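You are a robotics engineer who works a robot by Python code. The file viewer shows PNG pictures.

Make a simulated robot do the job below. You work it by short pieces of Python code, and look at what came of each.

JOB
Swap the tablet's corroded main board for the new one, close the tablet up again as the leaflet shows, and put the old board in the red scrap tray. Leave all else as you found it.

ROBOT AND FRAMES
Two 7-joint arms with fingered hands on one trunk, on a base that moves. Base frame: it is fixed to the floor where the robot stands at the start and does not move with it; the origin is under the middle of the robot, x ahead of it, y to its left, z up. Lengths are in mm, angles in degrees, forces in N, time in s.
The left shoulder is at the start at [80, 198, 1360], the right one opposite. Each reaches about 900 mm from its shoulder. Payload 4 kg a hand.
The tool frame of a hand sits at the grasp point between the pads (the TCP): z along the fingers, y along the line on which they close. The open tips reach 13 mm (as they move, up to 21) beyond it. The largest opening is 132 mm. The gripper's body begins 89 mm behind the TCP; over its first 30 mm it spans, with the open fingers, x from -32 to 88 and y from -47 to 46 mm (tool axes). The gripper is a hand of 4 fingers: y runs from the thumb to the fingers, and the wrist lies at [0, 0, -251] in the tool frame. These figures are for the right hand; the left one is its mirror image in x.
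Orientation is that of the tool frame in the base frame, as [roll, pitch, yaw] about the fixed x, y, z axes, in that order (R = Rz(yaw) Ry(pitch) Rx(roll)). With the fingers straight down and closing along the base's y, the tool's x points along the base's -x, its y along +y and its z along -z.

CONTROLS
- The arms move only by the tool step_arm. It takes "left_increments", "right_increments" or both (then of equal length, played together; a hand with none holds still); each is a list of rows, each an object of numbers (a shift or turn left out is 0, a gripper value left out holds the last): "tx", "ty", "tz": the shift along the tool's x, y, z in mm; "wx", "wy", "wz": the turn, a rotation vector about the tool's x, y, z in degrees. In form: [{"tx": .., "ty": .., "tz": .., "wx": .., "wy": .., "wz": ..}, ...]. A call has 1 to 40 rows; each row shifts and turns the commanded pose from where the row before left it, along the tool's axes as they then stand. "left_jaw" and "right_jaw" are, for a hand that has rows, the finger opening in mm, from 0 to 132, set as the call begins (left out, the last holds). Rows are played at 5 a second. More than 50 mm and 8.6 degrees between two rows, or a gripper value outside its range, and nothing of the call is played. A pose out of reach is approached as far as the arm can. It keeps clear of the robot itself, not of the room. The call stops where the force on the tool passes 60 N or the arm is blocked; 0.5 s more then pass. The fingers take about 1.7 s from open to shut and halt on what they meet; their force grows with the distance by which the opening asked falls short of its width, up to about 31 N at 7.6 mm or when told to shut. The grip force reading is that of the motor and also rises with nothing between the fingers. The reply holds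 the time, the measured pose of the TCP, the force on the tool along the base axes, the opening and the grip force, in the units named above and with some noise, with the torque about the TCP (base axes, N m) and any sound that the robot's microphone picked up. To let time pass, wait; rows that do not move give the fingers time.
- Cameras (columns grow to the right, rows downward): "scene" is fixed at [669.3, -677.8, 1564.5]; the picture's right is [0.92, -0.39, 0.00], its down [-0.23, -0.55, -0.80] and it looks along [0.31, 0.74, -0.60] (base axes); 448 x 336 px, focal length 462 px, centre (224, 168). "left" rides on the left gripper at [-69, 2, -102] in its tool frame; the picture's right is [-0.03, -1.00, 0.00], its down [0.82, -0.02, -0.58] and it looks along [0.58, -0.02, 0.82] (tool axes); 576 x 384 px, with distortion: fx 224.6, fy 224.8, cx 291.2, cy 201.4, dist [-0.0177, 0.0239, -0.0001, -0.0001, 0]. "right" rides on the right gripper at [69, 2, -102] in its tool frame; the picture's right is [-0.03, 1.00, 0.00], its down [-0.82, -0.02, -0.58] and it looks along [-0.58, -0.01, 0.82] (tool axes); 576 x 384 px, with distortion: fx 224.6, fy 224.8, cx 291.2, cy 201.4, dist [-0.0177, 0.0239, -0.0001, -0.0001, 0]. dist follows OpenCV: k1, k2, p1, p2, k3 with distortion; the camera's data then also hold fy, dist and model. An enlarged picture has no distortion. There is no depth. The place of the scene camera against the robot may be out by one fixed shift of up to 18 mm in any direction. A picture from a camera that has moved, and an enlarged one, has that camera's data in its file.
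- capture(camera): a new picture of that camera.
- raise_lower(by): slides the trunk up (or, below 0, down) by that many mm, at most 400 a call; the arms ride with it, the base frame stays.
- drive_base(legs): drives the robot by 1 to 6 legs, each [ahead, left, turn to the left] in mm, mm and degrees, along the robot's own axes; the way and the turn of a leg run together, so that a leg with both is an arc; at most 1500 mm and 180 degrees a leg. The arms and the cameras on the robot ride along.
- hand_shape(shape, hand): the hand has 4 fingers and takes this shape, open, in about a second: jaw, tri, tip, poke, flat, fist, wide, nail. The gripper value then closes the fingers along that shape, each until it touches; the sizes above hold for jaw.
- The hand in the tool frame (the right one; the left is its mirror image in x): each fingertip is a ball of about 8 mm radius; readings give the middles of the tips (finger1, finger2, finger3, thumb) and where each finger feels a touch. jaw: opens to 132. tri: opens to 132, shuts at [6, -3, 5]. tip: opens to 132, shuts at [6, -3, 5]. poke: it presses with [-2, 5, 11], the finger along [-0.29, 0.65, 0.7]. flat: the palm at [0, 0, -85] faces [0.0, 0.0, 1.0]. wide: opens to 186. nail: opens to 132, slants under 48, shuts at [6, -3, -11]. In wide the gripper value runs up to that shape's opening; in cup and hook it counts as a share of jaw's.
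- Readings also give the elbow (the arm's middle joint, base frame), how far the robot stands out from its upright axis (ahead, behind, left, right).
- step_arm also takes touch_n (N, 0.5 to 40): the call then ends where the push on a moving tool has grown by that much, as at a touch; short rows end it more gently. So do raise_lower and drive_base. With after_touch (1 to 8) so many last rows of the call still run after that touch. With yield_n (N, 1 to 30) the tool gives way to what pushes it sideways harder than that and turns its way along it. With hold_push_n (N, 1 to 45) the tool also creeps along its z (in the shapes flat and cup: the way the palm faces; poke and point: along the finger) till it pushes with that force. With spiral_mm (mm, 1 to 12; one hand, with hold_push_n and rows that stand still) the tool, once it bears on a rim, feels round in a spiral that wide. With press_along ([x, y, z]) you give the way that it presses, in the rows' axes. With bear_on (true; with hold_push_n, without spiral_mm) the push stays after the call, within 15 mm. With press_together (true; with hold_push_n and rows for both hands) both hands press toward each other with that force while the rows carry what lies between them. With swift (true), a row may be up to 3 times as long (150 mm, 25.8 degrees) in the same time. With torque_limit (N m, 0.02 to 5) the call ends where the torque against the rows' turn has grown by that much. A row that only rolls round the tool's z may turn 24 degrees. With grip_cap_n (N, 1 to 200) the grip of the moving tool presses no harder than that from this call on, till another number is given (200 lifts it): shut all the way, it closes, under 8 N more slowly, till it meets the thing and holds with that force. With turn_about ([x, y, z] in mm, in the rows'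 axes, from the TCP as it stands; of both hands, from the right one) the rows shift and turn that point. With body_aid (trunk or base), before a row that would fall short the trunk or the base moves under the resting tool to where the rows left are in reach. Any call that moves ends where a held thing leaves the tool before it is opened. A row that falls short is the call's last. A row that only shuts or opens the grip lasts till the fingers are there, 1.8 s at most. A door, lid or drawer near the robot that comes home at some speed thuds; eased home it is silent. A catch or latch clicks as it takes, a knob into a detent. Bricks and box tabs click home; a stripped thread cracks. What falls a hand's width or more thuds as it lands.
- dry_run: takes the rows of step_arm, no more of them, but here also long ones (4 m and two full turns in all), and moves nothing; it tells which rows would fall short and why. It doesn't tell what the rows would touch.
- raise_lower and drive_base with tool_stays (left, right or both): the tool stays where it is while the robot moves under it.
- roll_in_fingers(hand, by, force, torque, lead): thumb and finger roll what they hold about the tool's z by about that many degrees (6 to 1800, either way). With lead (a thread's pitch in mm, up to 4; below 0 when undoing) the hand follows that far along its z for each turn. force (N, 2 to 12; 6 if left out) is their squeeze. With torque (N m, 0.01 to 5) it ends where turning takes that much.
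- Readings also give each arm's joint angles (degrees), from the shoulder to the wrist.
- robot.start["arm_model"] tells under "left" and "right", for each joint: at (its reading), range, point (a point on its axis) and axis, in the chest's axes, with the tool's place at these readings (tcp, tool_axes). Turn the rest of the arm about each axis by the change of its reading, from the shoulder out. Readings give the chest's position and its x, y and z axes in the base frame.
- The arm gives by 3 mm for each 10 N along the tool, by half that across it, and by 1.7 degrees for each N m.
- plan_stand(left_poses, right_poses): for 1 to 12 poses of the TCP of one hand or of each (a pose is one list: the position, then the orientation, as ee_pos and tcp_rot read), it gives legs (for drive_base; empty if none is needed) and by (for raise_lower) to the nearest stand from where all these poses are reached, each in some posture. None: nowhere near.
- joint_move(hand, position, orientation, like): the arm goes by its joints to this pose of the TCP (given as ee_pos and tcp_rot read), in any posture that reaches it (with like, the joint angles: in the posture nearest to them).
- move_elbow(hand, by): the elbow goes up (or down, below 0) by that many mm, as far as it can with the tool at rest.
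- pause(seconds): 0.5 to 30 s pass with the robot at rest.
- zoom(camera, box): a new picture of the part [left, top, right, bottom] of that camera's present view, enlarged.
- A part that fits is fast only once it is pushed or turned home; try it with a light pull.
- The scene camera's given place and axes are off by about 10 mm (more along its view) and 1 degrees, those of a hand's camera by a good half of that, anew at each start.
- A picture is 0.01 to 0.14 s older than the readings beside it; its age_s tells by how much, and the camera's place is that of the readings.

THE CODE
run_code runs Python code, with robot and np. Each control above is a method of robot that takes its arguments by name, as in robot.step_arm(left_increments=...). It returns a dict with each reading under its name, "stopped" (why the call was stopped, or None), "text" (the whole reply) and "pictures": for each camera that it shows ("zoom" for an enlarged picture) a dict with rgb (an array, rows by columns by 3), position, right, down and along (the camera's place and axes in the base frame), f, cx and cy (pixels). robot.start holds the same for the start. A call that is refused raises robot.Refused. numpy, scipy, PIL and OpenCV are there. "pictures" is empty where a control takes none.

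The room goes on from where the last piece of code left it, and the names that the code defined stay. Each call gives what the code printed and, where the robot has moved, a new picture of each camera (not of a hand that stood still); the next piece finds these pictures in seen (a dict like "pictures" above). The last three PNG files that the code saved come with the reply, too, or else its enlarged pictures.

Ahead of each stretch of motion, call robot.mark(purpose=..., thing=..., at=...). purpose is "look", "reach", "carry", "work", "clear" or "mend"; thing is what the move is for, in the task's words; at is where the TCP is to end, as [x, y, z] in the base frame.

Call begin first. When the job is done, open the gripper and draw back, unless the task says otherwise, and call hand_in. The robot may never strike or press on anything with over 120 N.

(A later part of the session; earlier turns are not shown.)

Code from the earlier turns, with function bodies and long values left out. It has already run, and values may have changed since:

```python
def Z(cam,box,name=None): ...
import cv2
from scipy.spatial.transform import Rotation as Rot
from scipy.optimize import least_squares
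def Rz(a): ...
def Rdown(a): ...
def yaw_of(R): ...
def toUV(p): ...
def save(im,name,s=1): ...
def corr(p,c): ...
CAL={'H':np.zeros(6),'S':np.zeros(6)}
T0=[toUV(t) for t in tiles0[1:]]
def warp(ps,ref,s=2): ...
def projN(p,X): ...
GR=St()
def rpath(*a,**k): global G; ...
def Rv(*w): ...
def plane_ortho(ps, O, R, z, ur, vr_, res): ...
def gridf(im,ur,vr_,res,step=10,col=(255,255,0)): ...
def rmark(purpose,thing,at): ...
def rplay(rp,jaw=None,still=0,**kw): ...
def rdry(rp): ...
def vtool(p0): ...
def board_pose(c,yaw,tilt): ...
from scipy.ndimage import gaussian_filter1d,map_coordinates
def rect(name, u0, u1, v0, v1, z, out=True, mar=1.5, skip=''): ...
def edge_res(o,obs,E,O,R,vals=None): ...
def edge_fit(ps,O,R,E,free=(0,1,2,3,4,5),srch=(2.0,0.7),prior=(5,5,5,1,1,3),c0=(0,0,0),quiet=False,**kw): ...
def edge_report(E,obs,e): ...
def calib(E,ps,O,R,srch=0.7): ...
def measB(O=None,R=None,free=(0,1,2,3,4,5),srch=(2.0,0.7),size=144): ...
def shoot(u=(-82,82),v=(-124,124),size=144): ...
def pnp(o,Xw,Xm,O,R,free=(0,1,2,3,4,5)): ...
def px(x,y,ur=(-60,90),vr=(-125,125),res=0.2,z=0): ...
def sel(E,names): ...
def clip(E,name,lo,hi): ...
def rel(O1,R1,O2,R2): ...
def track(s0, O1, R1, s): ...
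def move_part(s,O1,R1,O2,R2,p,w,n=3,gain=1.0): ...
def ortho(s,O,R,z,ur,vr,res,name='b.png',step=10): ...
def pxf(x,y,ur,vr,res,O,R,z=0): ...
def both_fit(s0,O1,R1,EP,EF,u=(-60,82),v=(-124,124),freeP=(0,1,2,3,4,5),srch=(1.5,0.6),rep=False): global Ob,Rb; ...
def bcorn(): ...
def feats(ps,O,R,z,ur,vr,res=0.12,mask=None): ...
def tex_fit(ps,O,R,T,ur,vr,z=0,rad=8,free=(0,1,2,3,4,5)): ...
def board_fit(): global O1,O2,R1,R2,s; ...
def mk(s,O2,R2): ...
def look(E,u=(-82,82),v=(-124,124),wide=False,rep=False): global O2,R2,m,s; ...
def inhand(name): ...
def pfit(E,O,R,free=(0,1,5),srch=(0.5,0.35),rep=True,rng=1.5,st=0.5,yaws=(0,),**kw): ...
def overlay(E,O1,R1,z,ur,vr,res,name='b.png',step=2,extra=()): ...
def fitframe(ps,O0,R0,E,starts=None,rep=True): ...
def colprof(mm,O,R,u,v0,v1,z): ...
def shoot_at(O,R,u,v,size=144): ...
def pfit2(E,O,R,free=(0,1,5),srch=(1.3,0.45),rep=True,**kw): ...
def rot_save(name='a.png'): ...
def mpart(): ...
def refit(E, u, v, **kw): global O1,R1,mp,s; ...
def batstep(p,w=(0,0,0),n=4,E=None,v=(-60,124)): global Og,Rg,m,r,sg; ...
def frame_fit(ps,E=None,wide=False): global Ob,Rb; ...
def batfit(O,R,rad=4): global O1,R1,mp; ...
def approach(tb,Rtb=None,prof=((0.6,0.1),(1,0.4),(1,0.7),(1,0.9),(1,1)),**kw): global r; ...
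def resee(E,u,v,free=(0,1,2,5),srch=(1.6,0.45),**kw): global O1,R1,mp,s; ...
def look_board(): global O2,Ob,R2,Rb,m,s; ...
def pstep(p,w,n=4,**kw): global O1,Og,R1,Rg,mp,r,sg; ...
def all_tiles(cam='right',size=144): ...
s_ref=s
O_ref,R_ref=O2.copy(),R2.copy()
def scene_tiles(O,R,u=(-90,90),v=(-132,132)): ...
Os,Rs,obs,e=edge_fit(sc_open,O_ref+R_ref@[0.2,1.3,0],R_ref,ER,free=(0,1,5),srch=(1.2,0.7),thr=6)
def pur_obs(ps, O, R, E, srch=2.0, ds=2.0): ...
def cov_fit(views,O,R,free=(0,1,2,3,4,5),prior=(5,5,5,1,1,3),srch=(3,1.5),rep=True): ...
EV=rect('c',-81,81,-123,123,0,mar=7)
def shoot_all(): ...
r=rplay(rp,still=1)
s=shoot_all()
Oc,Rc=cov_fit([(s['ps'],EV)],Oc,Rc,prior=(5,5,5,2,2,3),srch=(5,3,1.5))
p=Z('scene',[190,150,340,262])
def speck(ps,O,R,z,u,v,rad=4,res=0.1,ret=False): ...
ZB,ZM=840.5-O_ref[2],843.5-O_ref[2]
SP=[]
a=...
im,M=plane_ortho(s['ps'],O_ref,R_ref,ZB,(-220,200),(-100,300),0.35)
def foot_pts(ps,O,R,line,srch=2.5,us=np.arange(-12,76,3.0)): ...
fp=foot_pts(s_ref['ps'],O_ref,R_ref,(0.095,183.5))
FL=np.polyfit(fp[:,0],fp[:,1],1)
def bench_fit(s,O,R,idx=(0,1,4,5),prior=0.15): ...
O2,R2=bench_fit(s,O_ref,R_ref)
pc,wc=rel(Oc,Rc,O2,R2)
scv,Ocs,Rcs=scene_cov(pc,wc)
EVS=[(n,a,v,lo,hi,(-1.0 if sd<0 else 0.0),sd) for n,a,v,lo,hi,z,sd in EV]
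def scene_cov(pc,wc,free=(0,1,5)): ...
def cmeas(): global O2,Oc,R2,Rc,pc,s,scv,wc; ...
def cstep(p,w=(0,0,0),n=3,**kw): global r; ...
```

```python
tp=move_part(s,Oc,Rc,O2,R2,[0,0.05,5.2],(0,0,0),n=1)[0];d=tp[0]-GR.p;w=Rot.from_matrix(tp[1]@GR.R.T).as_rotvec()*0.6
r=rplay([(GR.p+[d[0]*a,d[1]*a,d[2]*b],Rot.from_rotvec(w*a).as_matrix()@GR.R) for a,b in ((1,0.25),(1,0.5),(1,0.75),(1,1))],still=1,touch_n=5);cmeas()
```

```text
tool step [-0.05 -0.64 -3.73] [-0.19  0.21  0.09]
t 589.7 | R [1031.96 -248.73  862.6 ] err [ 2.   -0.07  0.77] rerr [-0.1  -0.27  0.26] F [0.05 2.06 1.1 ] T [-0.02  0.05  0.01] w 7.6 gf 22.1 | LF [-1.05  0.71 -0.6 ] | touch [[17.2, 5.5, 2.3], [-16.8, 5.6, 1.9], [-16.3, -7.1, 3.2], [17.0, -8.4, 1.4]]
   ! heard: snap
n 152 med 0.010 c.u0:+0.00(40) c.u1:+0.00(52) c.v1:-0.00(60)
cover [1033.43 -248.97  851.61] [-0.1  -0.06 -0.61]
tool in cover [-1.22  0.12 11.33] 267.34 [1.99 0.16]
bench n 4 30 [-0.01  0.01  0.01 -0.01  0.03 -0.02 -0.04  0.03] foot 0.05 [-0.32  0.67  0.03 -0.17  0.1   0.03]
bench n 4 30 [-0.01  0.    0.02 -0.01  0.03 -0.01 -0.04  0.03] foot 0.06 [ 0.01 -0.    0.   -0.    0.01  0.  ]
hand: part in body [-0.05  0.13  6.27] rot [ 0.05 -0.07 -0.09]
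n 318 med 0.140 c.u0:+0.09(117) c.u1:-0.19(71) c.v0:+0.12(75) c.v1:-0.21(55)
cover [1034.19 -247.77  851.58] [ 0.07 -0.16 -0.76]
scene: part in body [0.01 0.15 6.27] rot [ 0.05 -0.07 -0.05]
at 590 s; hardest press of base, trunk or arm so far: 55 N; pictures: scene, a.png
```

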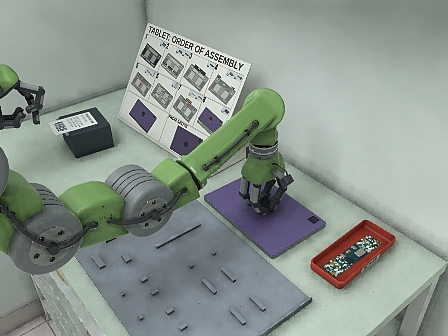

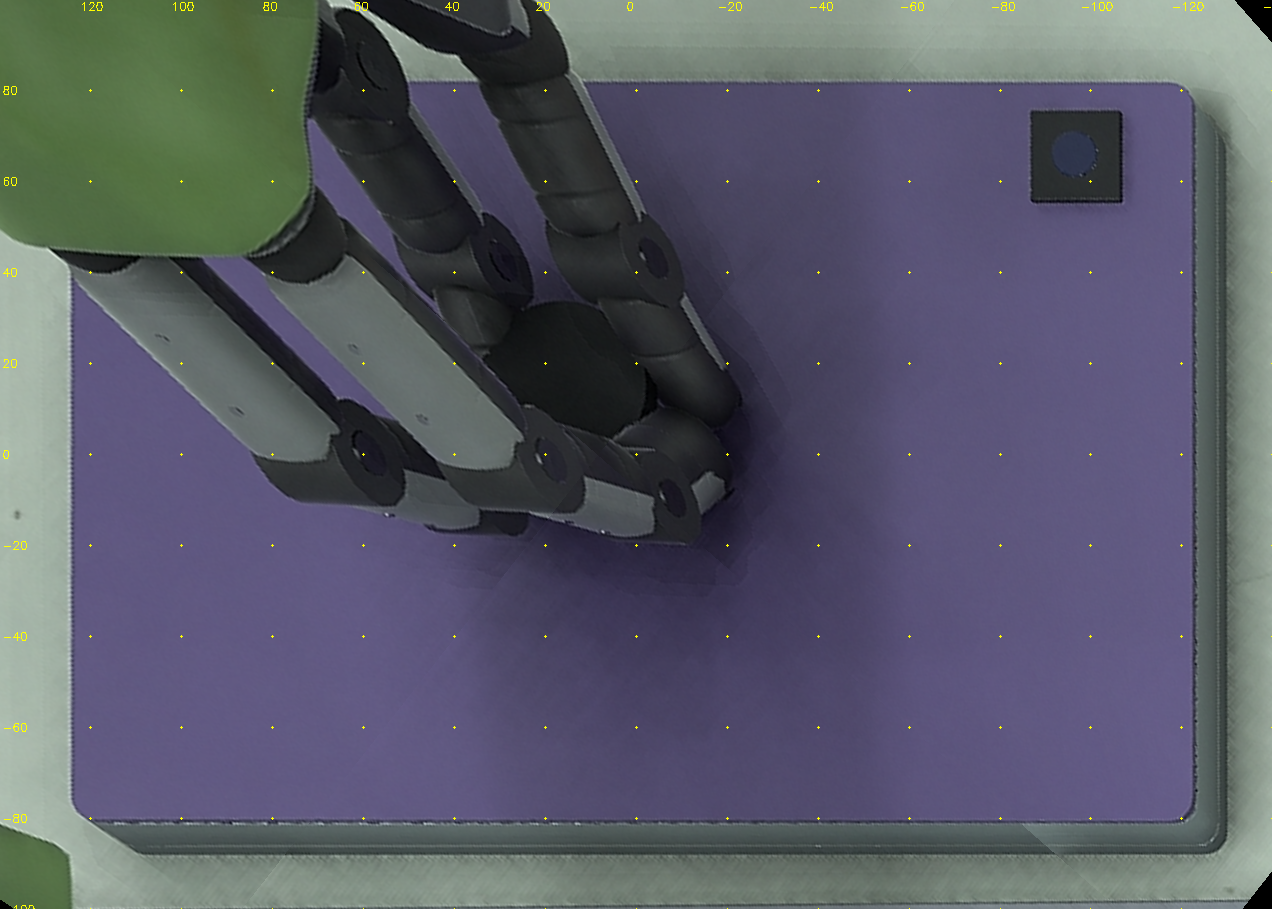

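```python
rmark('work','back cover',O_ref+[-1.2,0,17])
pz0=GR.p.copy()
r=rplay([(pz0+[0,0,-1.3],GR.R),(pz0+[0,0,-2.6],GR.R),(pz0+[0,0,-3.8],GR.R)],still=1,touch_n=14);cmeas()
```

```text
t 590.7 | R [1031.96 -248.73  862.5 ] err [ 2.   -0.07  4.47] rerr [-0.01 -0.47  0.16] F [-1.4  -0.55  9.3 ] T [-0.08  0.04  0.  ] w 7.7 gf 21.9 | LF [ 0.3   0.33 -0.6 ] | touch [[17.0, 5.3, 2.9], [-16.6, 5.2, 3.2], [-15.6, -7.2, 3.2], [17.1, -9.4, 0.6]]
n 152 med 0.010 c.u0:-0.00(40) c.u1:+0.00(52) c.v1:-0.00(60)
cover [1033.21 -249.68  852.28] [ 0.13  0.04 -0.64]
tool in cover [-1.23  0.12 11.24] 267.31 [2.17 0.15]
bench n 4 30 [-0.01  0.01  0.01 -0.01  0.04 -0.03 -0.04  0.04] foot 0.06 [-0.58 -0.02  0.72  0.06  0.19 -0.01]
bench n 4 30 [-0.02  0.    0.02 -0.    0.03 -0.02 -0.04  0.03] foot 0.06 [ 0.03 -0.01  0.01  0.    0.01  0.01]
hand: part in body [-0.04  0.15  6.25] rot [ 0.05 -0.07 -0.09]
n 318 med 0.142 c.u0:+0.10(117) c.u1:-0.19(71) c.v0:+0.12(75) c.v1:-0.21(55)
cover [1034.21 -247.75  851.56] [ 0.07 -0.16 -0.76]
scene: part in body [0.03 0.17 6.24] rot [ 0.05 -0.07 -0.04]
at 591 s; hardest press of base, trunk or arm so far: 55 N; pictures: scene, a.png
```

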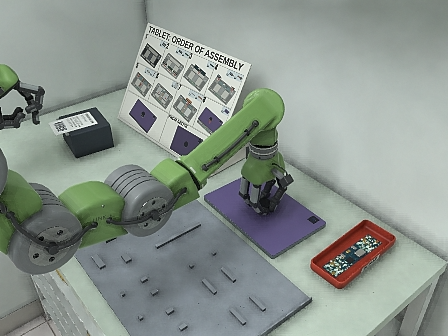

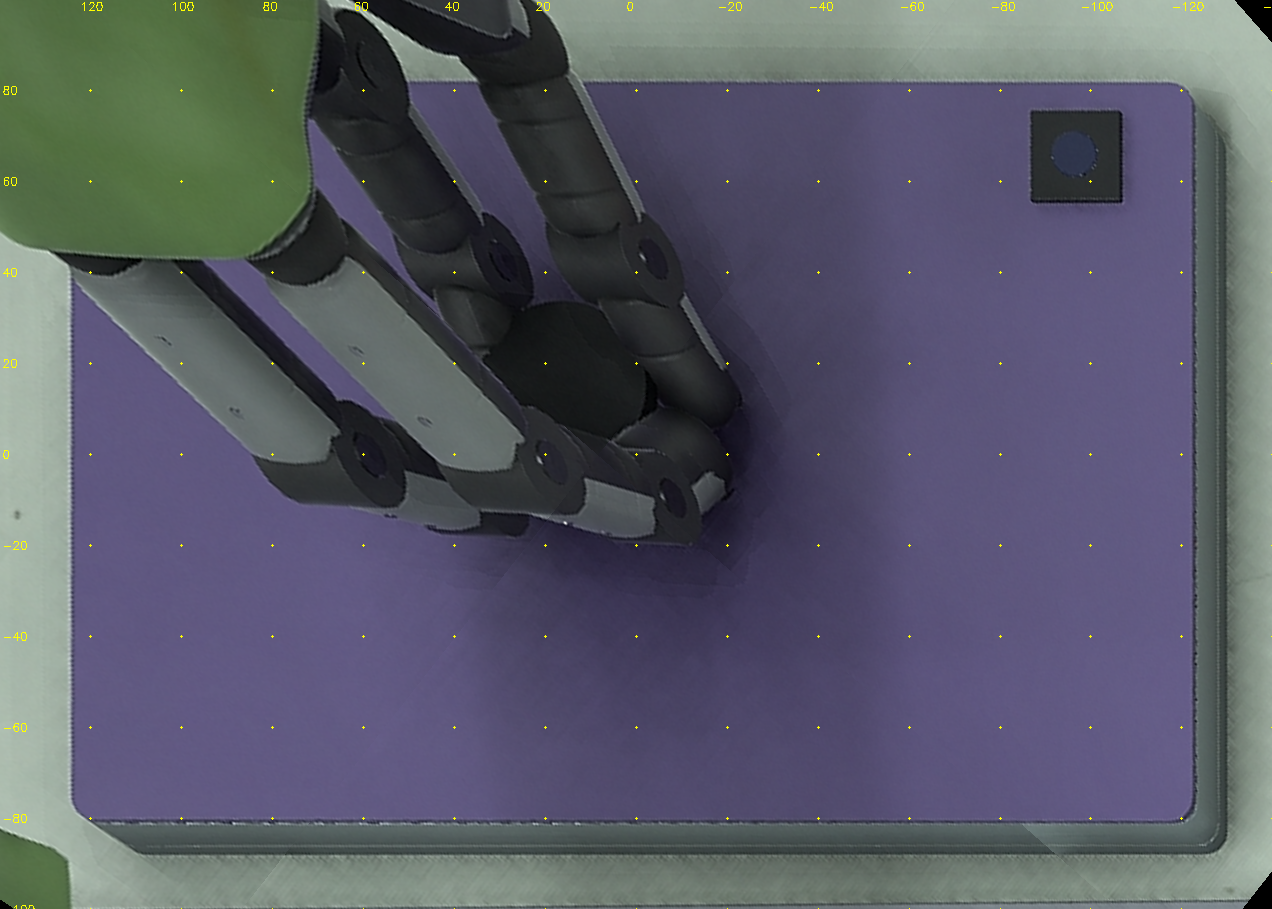

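```python
T0c=[corr(toUV(t) if abs(t['position'][0]-669.3)<1 else t,CAL['S']) for t in T0]
O0_,R0_=cov_fit([(T0c,EVS)],np.array([1059.8,-221,851.56]),Rz(0.85),free=(0,1,5))
On,Rn=cov_fit([(scv,EVS)],np.array([1034.2,-247.75,851.56]),Rz(-0.76),free=(0,1,5))
d=O0_-On;dy=yaw_of(R0_)-yaw_of(Rn);print(d,dy)
rmark('carry','tablet',np.r_[GR.p[:2]+d[:2],862.5])
z1=864.3;p0=GR.p.copy();R0c=GR.R.copy()
rp=[(np.r_[p0[:2],861.5],R0c),(np.r_[p0[:2],z1],R0c)]+[(np.r_[p0[:2]+d[:2]*a,z1],Rz(dy*a)@R0c) for a in (0.08,0.25,0.45,0.65,0.83,0.95,1.0)]
print(rdry(rp))
r=rplay(rp,still=3)
scv=scene_tiles(O0_,R0_);On,Rn=cov_fit([(scv,EVS)],O0_,R0_,free=(0,1,5),srch=(6,3,1.5));print(On-O0_,yaw_of(Rn)-yaw_of(R0_))
im,M=plane_ortho(scv,O0_,R0_,0,(-100,100),(-140,140),0.22);save(gridf(im,(-100,100),(-140,140),0.22,step=20),'a.png')
```

```text
n 384 med 0.088 c.u0:-0.09(117) c.u1:+0.09(117) c.v0:+0.05(75) c.v1:-0.05(75)
cover [1059.9  -220.66  851.56] [0.  0.  0.8]
n 318 med 0.054 c.u0:-0.00(117) c.u1:+0.01(71) c.v0:+0.06(75) c.v1:-0.08(55)
cover [1034.16 -247.79  851.56] [ 0.    0.   -0.75]
[25.75 27.13  0.  ] -358.4513916456226
9 right hand would fall short: row 6, 7, 8, 9 (row 6: joint 7 at its end (1 is at the shoulder); short by 2.0 mm and 12.0 degrees; another posture of the arm reaches the last pose; with body_aid the robot looks for a place from which the rows are in reach)
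False
Traceback (most recent call last):
  File "code335", line 9, in <module>
    r=rplay(rp,still=3)
  File "code87", line 13, in rplay
    r=robot.step_arm(right_increments=rows_from(rp,GR.p,GR.R),**kw);G.last=r;G.log.append(r)
Refused: row 3 steps farther than a row can; nothing moved
at 591 s; hardest press of base, trunk or arm so far: 55 N; pictures: scene
```

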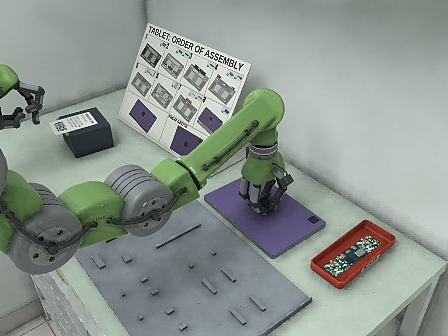

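```python
dy=(dy+180)%360-180;print(dy);assert abs(dy)<3
rp=[(np.r_[p0[:2],861.5],R0c),(np.r_[p0[:2],z1],R0c)]+[(np.r_[p0[:2]+d[:2]*a,z1],Rz(dy*a)@R0c) for a in (0.08,0.25,0.45,0.65,0.83,0.95,1.0)]
assert rdry(rp)
r=rplay(rp,still=3)
scv=scene_tiles(O0_,R0_);On,Rn=cov_fit([(scv,EVS)],O0_,R0_,free=(0,1,5),srch=(6,3,1.5));print(On-O0_,yaw_of(Rn)-yaw_of(R0_))
im,M=plane_ortho(scv,O0_,R0_,0,(-100,100),(-140,140),0.22);save(gridf(im,(-100,100),(-140,140),0.22,step=20),'a.png')
```

```text
1.548608354377393
9 every row is in reach
t 593.2 | R [1055.91 -222.26  862.7 ] err [ 0.19 -0.74 -1.6 ] rerr [ 0.02 -0.08  0.01] F [-0.45 -1.25  0.5 ] T [-0.03 -0.08 -0.03] w 7.7 gf 22.2 | LF [-0.39 -0.12  0.32] | touch [[17.8, 6.0, 2.3], [-16.5, 4.7, 2.1], [-15.7, -7.8, 3.1], [17.6, -9.0, 1.7]]
n 320 med 0.071 c.u0:-0.04(117) c.u1:+0.06(71) c.v0:+0.05(75) c.v1:-0.06(57)
cover [1059.54 -221.38  851.56] [0.   0.   0.39]
[-0.36 -0.72  0.  ] -0.41425933224282147
at 593 s; hardest press of base, trunk or arm so far: 55 N; pictures: scene, right, a.png
```

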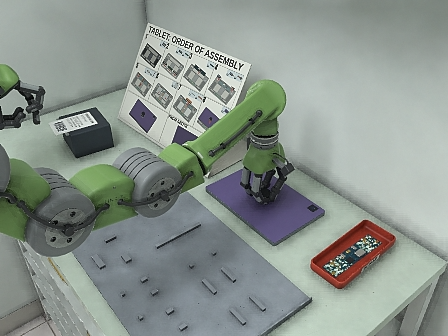

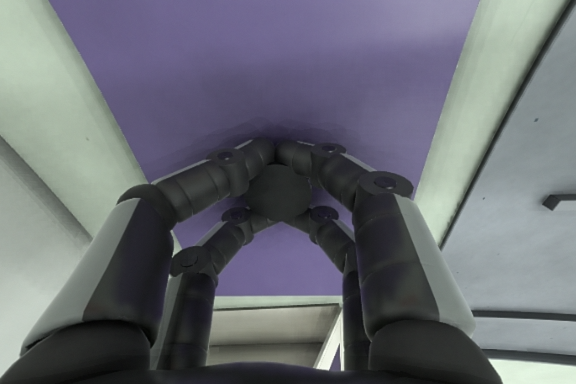

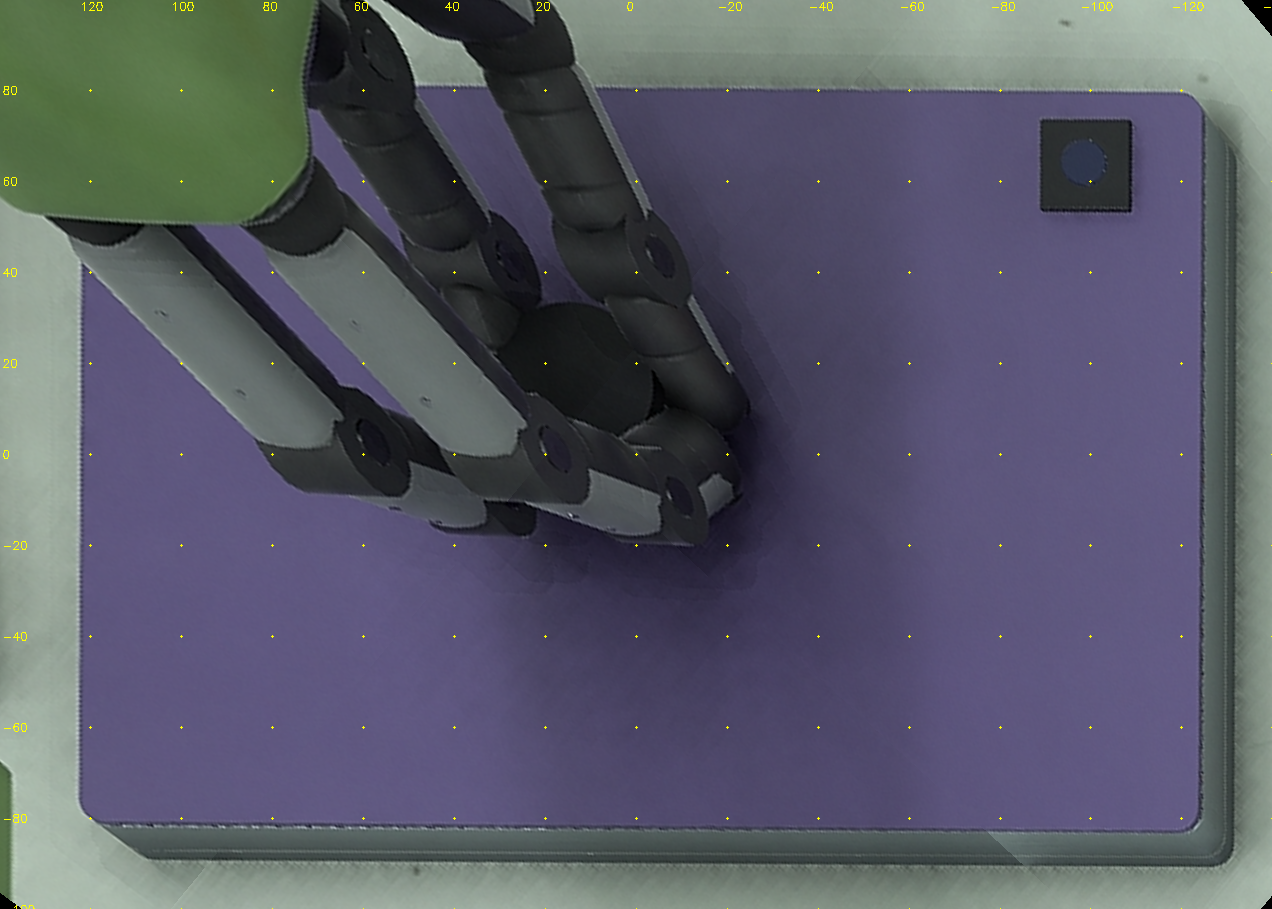

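```python
rmark('work','back cover',GR.p+[0,0,2.2])
p0=GR.p.copy()
r=rplay([(p0+[0,0,1.1],GR.R),(p0+[0,0,2.2],GR.R)],still=3)
scv=scene_tiles(O0_,R0_);On,Rn=cov_fit([(scv,EVS)],O0_,R0_,free=(0,1,5),srch=(6,3,1.5));print(On-O0_,yaw_of(Rn)-yaw_of(R0_))
im,M=plane_ortho(scv,O0_,R0_,0,(-100,100),(-140,140),0.22);save(gridf(im,(-100,100),(-140,140),0.22,step=20),'a.png')
```

```text
t 594.4 | R [1056.54 -220.36  865.7 ] err [ 0.82  1.16 -0.8 ] rerr [0.13 0.22 0.11] F [-0.03 -0.13 -5.  ] T [-0.02  0.01  0.04] w 7.7 gf 22.2 | LF [-0.    0.02 -0.4 ] | touch [[17.5, 6.2, 1.7], [-17.0, 4.9, 3.1], [-15.7, -6.9, 2.9], [16.4, -8.8, 0.4]]
n 320 med 0.201 c.u0:+0.28(117) c.u1:-0.49(71) c.v0:-0.09(75) c.v1:+0.15(57)
cover [1060.72 -219.98  851.56] [0.   0.   0.24]
[0.82 0.68 0.  ] -0.5621873835414479
at 594 s; hardest press of base, trunk or arm so far: 55 N; pictures: scene, a.png
```

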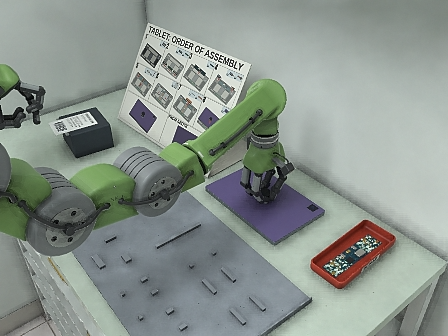

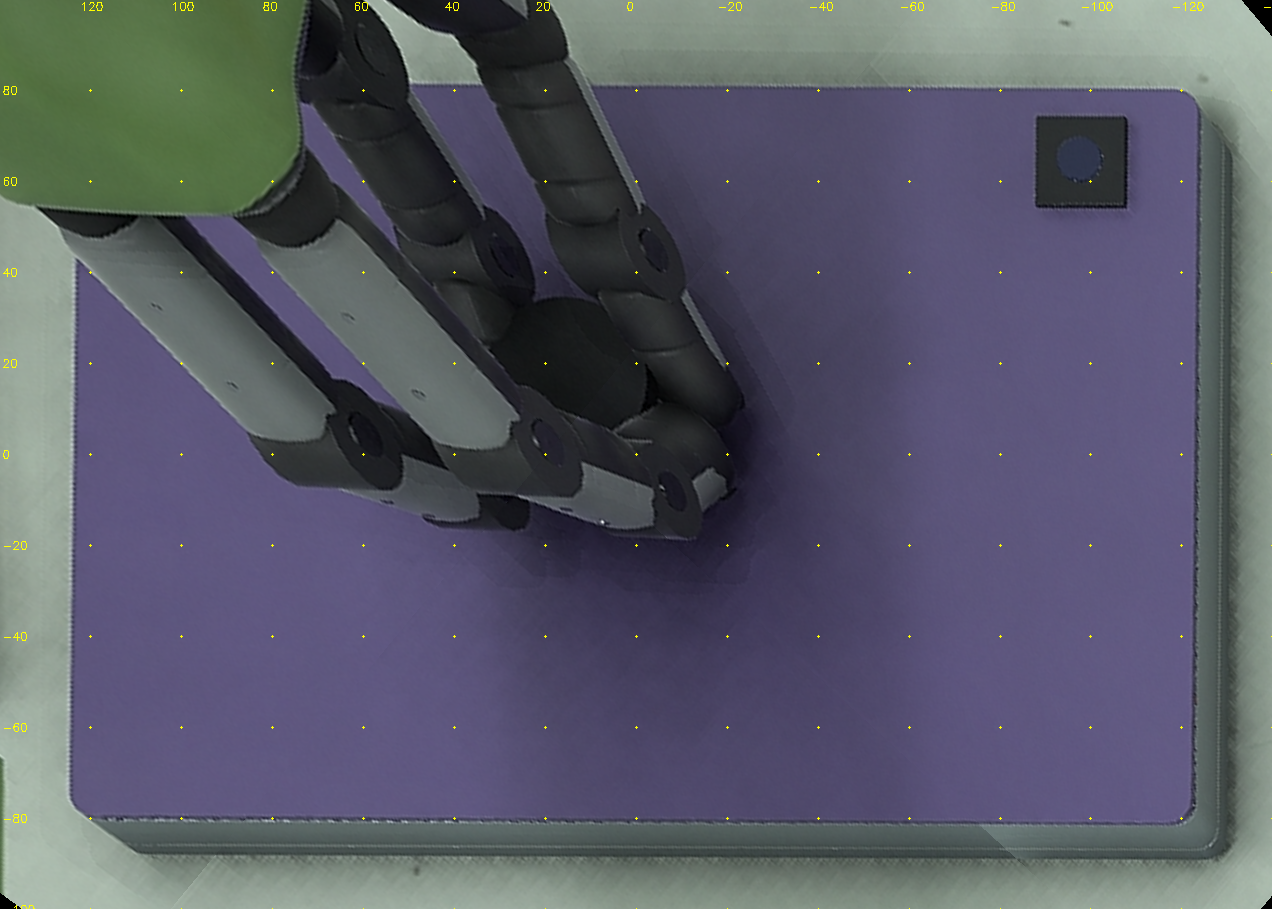

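```python
rmark('clear','tablet',GR.p+[0,0,40])
p0=GR.p.copy()
r=rplay([(np.r_[p0[:2],864.6],GR.R),(np.r_[p0[:2],862.9],GR.R)],still=0)
r=rplay([(np.r_[p0[:2],863.5],GR.R),(np.r_[p0[:2],865.0],GR.R),(np.r_[p0[:2],866.5],GR.R),(np.r_[p0[:2],867.5],GR.R)],jaw=62,still=1,grip_cap_n=200)
print(r['right_fingertips'],r.get('right_touch'))
```

```text
t 595.0 | R [1059.13 -221.5   863.2 ] err [3.42 0.03 0.3 ] rerr [0.02 0.02 0.11] F [-0.27 -0.24 -3.1 ] T [ 0.01 -0.12  0.04] w 7.7 gf 22.3 | LF [ 0.92  0.68 -0.2 ] | touch [[17.0, 6.0, 2.1], [-17.1, 4.4, 2.5], [-16.4, -8.1, 2.8], [17.2, -9.0, 0.7]]
t 597.1 | R [1055.51 -221.43  867.2 ] err [-0.2   0.09 -0.3 ] rerr [-0.07  0.23  0.11] F [-1.18  0.22  1.7 ] T [-0.03  0.09 -0.04] w 61.3 gf 0.0 | LF [0.04 0.51 0.2 ] | touch [[20.1, 39.1, 14.9], None, None, None]
[[18.2, 38.1, 5.0], [-17.5, 37.0, 5.8], [-17.7, -39.0, 5.4], [19.4, -39.5, 5.6]] [[20.1, 39.1, 14.9], None, None, None]
at 597 s; hardest press of base, trunk or arm so far: 55 N; pictures: scene, right
```

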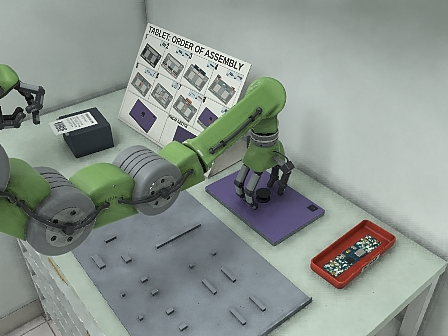

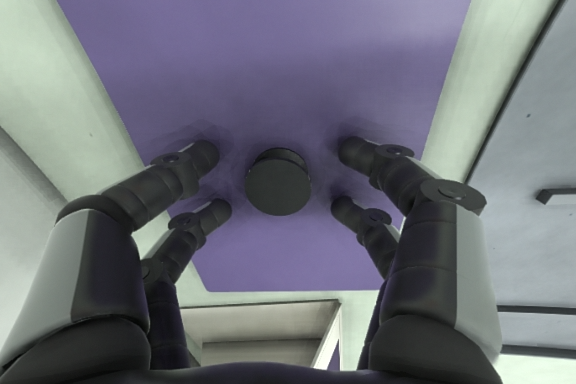

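```python
rp=rpath([GR.p+[0,0,70],[860,-215,1010]],R1=Rdown(268),v=42,rnd=40)
assert rdry(rp)
rmark('clear','tablet',[860,-215,1010])
r=rplay(rp,jaw=90,still=0,left_increments=[dict(tx=0.0)]*len(rp),left_jaw=90.0)
print(r['left_grip_width'],r['right_grip_width'],r['left_ft_force'],r['stopped'])
ims=[]
p=Z('scene',[180,130,410,302]);a=warp(T0,p,1);save(np.hstack([a,p['rgb']]),'a.png',1.5)
p=Z('scene',[40,10,270,182]);a=warp(T0,p,1);save(np.hstack([a,p['rgb']]),'b.png',1.5)
scv=scene_tiles(O0_,R0_);On,Rn=cov_fit([(scv,EVS)],O0_,R0_,free=(0,1,5),srch=(6,3,1.5));print(On-O0_,yaw_of(Rn)-yaw_of(R0_))
im,M=plane_ortho(scv,On,Rn,0,(-100,100),(-140,140),0.3);im0,M=plane_ortho(T0c,O0_,R0_,0,(-100,100),(-140,140),0.3);save(np.vstack([im0,im]),'c.png')
```

```text
9 right hand would fall short: row 7, 8, 9 (row 7: joint 3, 6 at its end (1 is at the shoulder); short by 26.0 mm and 0.0 degrees; the last pose is in reach with the trunk moved by 100.0 mm; with body_aid the robot looks for a place from which the rows are in reach)
Traceback (most recent call last):
  File "code339", line 2, in <module>
    assert rdry(rp)
           ~~~~^^^^
AssertionError
at 597 s; hardest press of base, trunk or arm so far: 55 N; pictures: scene
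```

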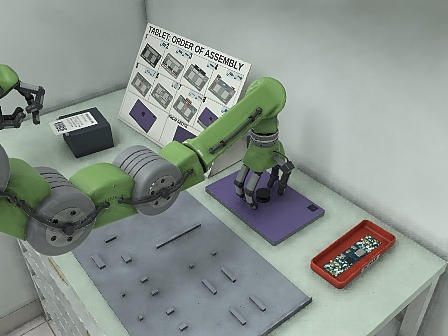

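```python
for tgt in ([860,-215,960],[850,-200,950],[880,-215,970],[830,-180,945]):
    rp=rpath([GR.p+[0,0,70],tgt],R1=Rdown(268),v=42,rnd=40);print(tgt,rdry(rp))
```

```text
8 right hand would fall short: row 7, 8 (row 7: joint 3, 6 at its end (1 is at the shoulder); short by 17.0 mm and 0.0 degrees; the last pose is in reach with the trunk moved by 50.0 mm; with body_aid the robot looks for a place from which the rows are in reach)
[860, -215, 960] False
9 right hand would fall short: row 8, 9 (row 8: joint 3, 6 at its end (1 is at the shoulder); short by 17.0 mm and 0.0 degrees; the last pose is in reach with the trunk moved by 50.0 mm; with body_aid the robot looks for a place from which the rows are in reach)
[850, -200, 950] False
8 right hand would fall short: row 7, 8 (row 7: joint 3, 6 at its end (1 is at the shoulder); short by 10.0 mm and 0.0 degrees; the last pose is in reach with the trunk moved by 50.0 mm; with body_aid the robot looks for a place from which the rows are in reach)
[880, -215, 970] False
9 right hand would fall short: row 8, 9 (row 8: joint 3, 6 at its end (1 is at the shoulder); short by 23.0 mm and 0.0 degrees; the last pose is in reach with the trunk moved by 50.0 mm; with body_aid the robot looks for a place from which the rows are in reach)
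[830, -180, 945] False
at 597 s; hardest press of base, trunk or arm so far: 55 N; pictures: scene
```

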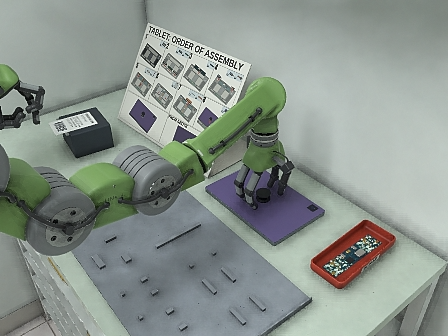

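```python
for tgt,ln in (([880,-215,1000],-25),([900,-215,990],-20),([900,-220,980],-15)):
    R1_=Rv(0,ln,0)@Rdown(268);rp=rpath([GR.p+[0,0,70],tgt],R1=R1_,v=42,rnd=40,rot=(0.25,1));ok_=rdry(rp);print(tgt,ln,R1_[:,2],ok_)
    if ok_: break
print(np.array([a for a,b in rp]).round(0).tolist())
```

```text
8 every row is in reach
[880, -215, 1000] -25 [ 0.42  0.   -0.91] True
[[1056.0, -222.0, 879.0], [1055.0, -221.0, 912.0], [1034.0, -221.0, 944.0], [997.0, -219.0, 958.0], [959.0, -218.0, 972.0], [922.0, -217.0, 985.0], [891.0, -215.0, 996.0], [880.0, -215.0, 1000.0]]
at 597 s; hardest press of base, trunk or arm so far: 55 N; pictures: scene
```

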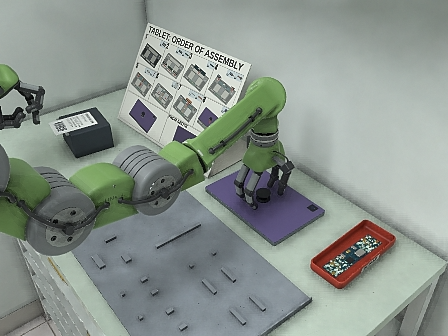

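```python
rmark('clear','tablet',[880,-215,1000])
r=rplay(rp,jaw=90,still=0,left_increments=[dict(tx=0.0)]*len(rp),left_jaw=90.0)
print(r['left_grip_width'],r['right_grip_width'],r['left_ft_force'],r['stopped'])
p=Z('scene',[180,130,410,302]);a=warp(T0,p,1);save(np.hstack([a,p['rgb']]),'a.png',1.5)
p=Z('scene',[40,10,270,182]);a=warp(T0,p,1);save(np.hstack([a,p['rgb']]),'b.png',1.5)
scv=scene_tiles(O0_,R0_);On,Rn=cov_fit([(scv,EVS)],O0_,R0_,free=(0,1,5),srch=(6,3,1.5));print(On-O0_,yaw_of(Rn)-yaw_of(R0_))
im,M=plane_ortho(scv,On,Rn,0,(-100,100),(-140,140),0.3);im0,M=plane_ortho(T0c,O0_,R0_,0,(-100,100),(-140,140),0.3);save(np.vstack([im0,im]),'c.png')
```

```text
t 599.9 | R [ 879.51 -216.2   999.1 ] err [-0.49 -1.2  -0.9 ] rerr [-0.05 -0.01  0.11] F [-0.67  0.19  0.3 ] T [-0.02  0.01 -0.01] w 88.1 gf 0.0 | LF [ 1.08  0.53 -0.3 ] | touch None
0.0 88.1 [0.9, 0.8, -0.3] None
n 384 med 0.072 c.u0:-0.06(117) c.u1:+0.05(117) c.v0:+0.04(75) c.v1:-0.05(75)
cover [1059.72 -220.8   851.56] [0.   0.   0.48]
[-0.19 -0.14  0.  ] -0.3186075896758873
at 600 s; hardest press of base, trunk or arm so far: 55 N; pictures: scene, right, a.png, b.png, c.png
```

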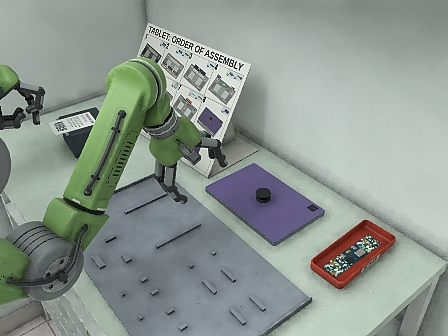

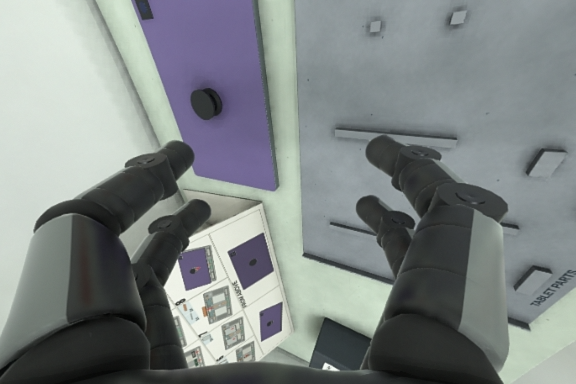

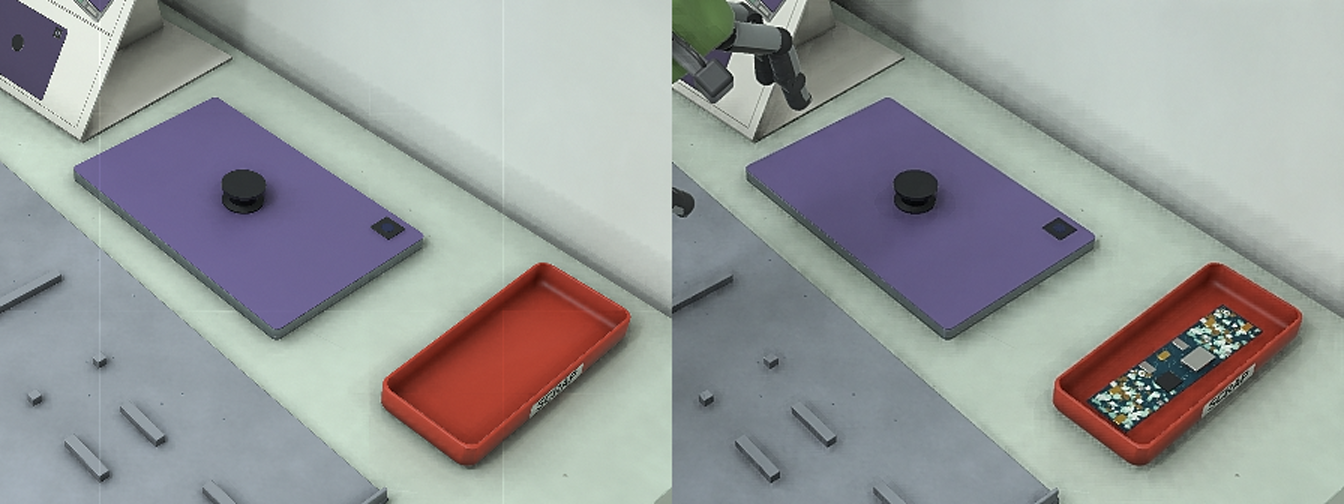

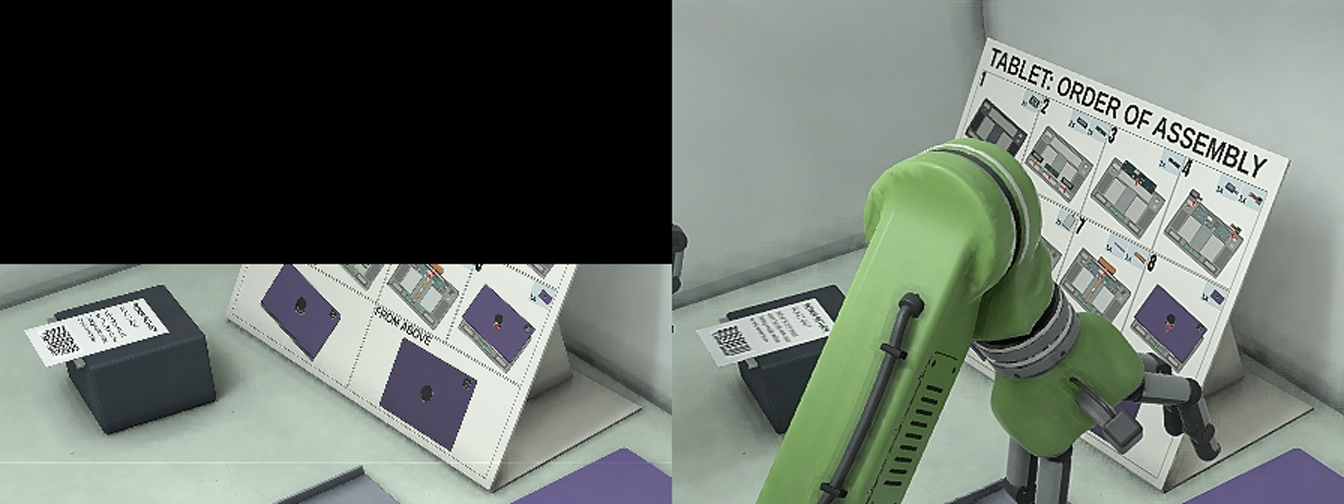

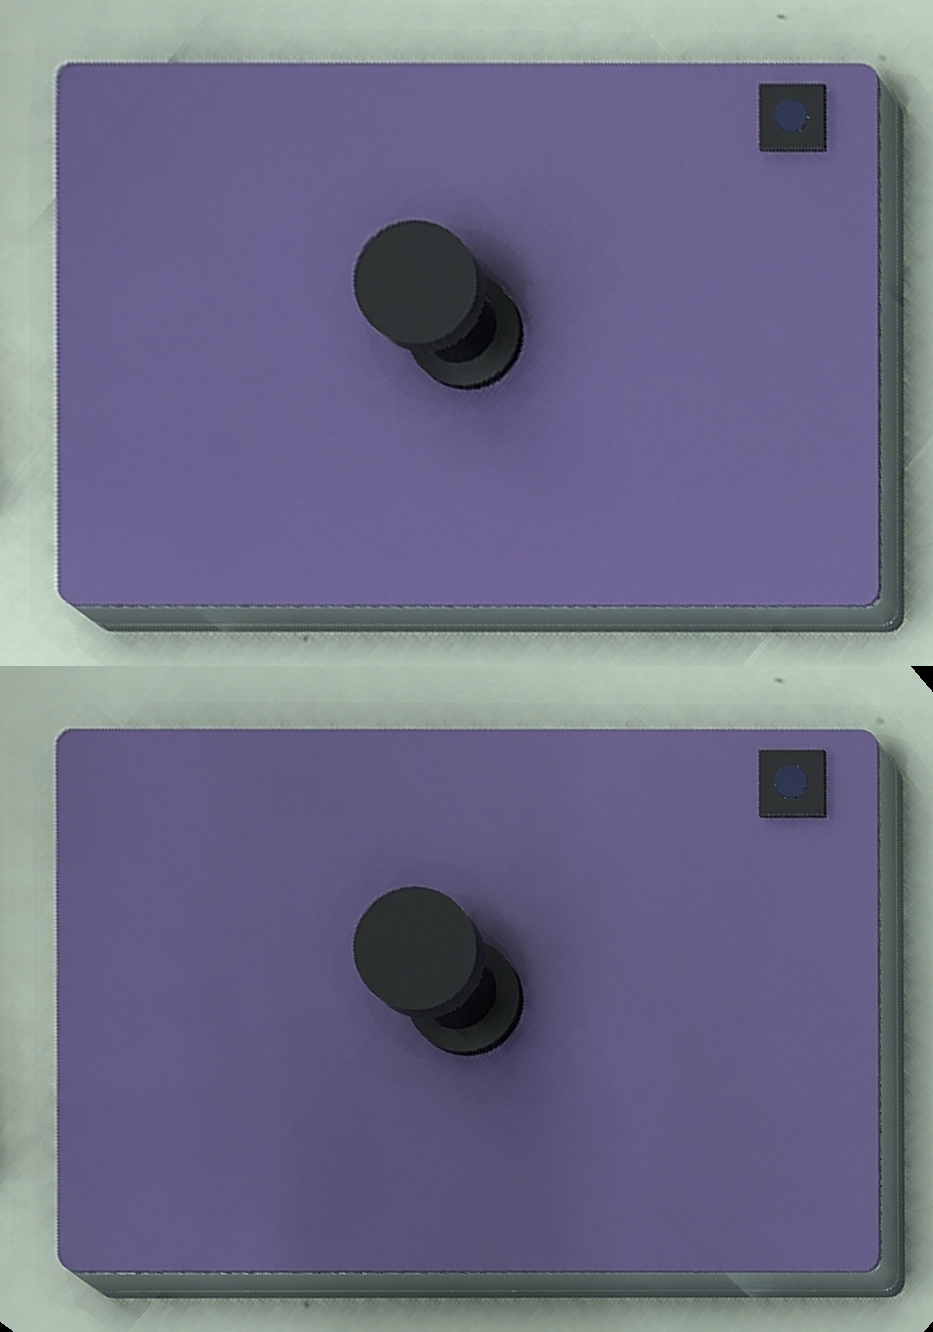

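```python
robot.mark(purpose='clear',thing='tablet',at=[float(x) for x in r['left_ee_pos']])
r=robot.hand_shape(shape='jaw',hand='left');print(r['left_grip_width'],r['right_grip_width'],r['stopped'],r['left_ft_force'])
p=Z('scene',[0,130,320,336]);a=warp(T0,p,1);save(np.hstack([a,p['rgb']]),'a.png',1.5)
```

```text
129.7 88.1 None [-0.1, -0.6, -0.9]
at 601 s; hardest press of base, trunk or arm so far: 55 N; pictures: scene, left, a.png
```

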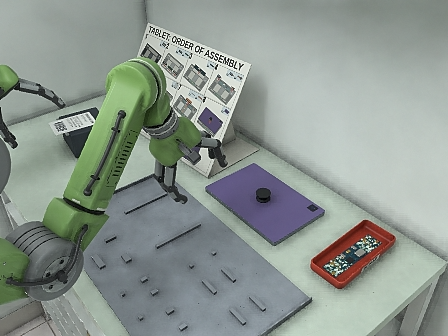

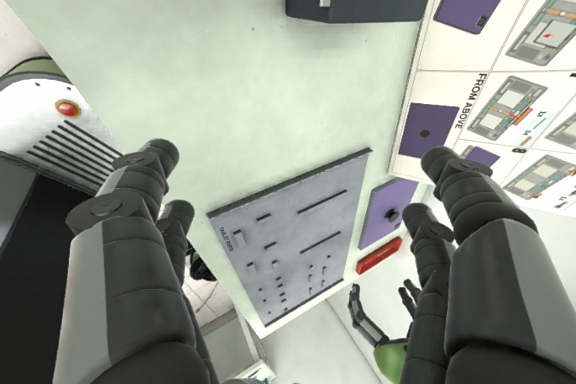

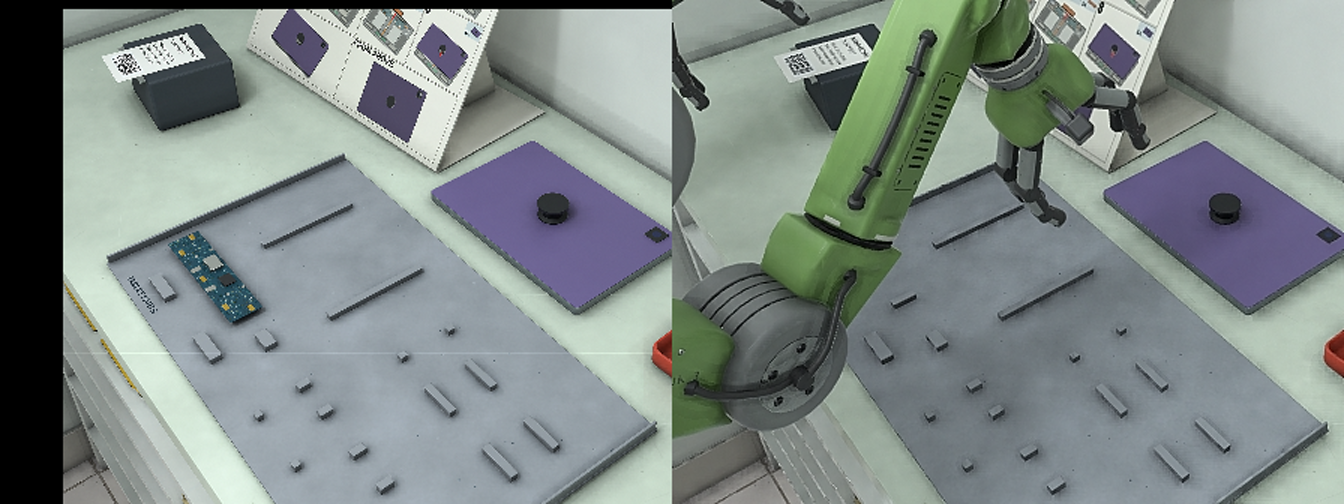

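Request:
hand_in()

```text
Handed in.
```

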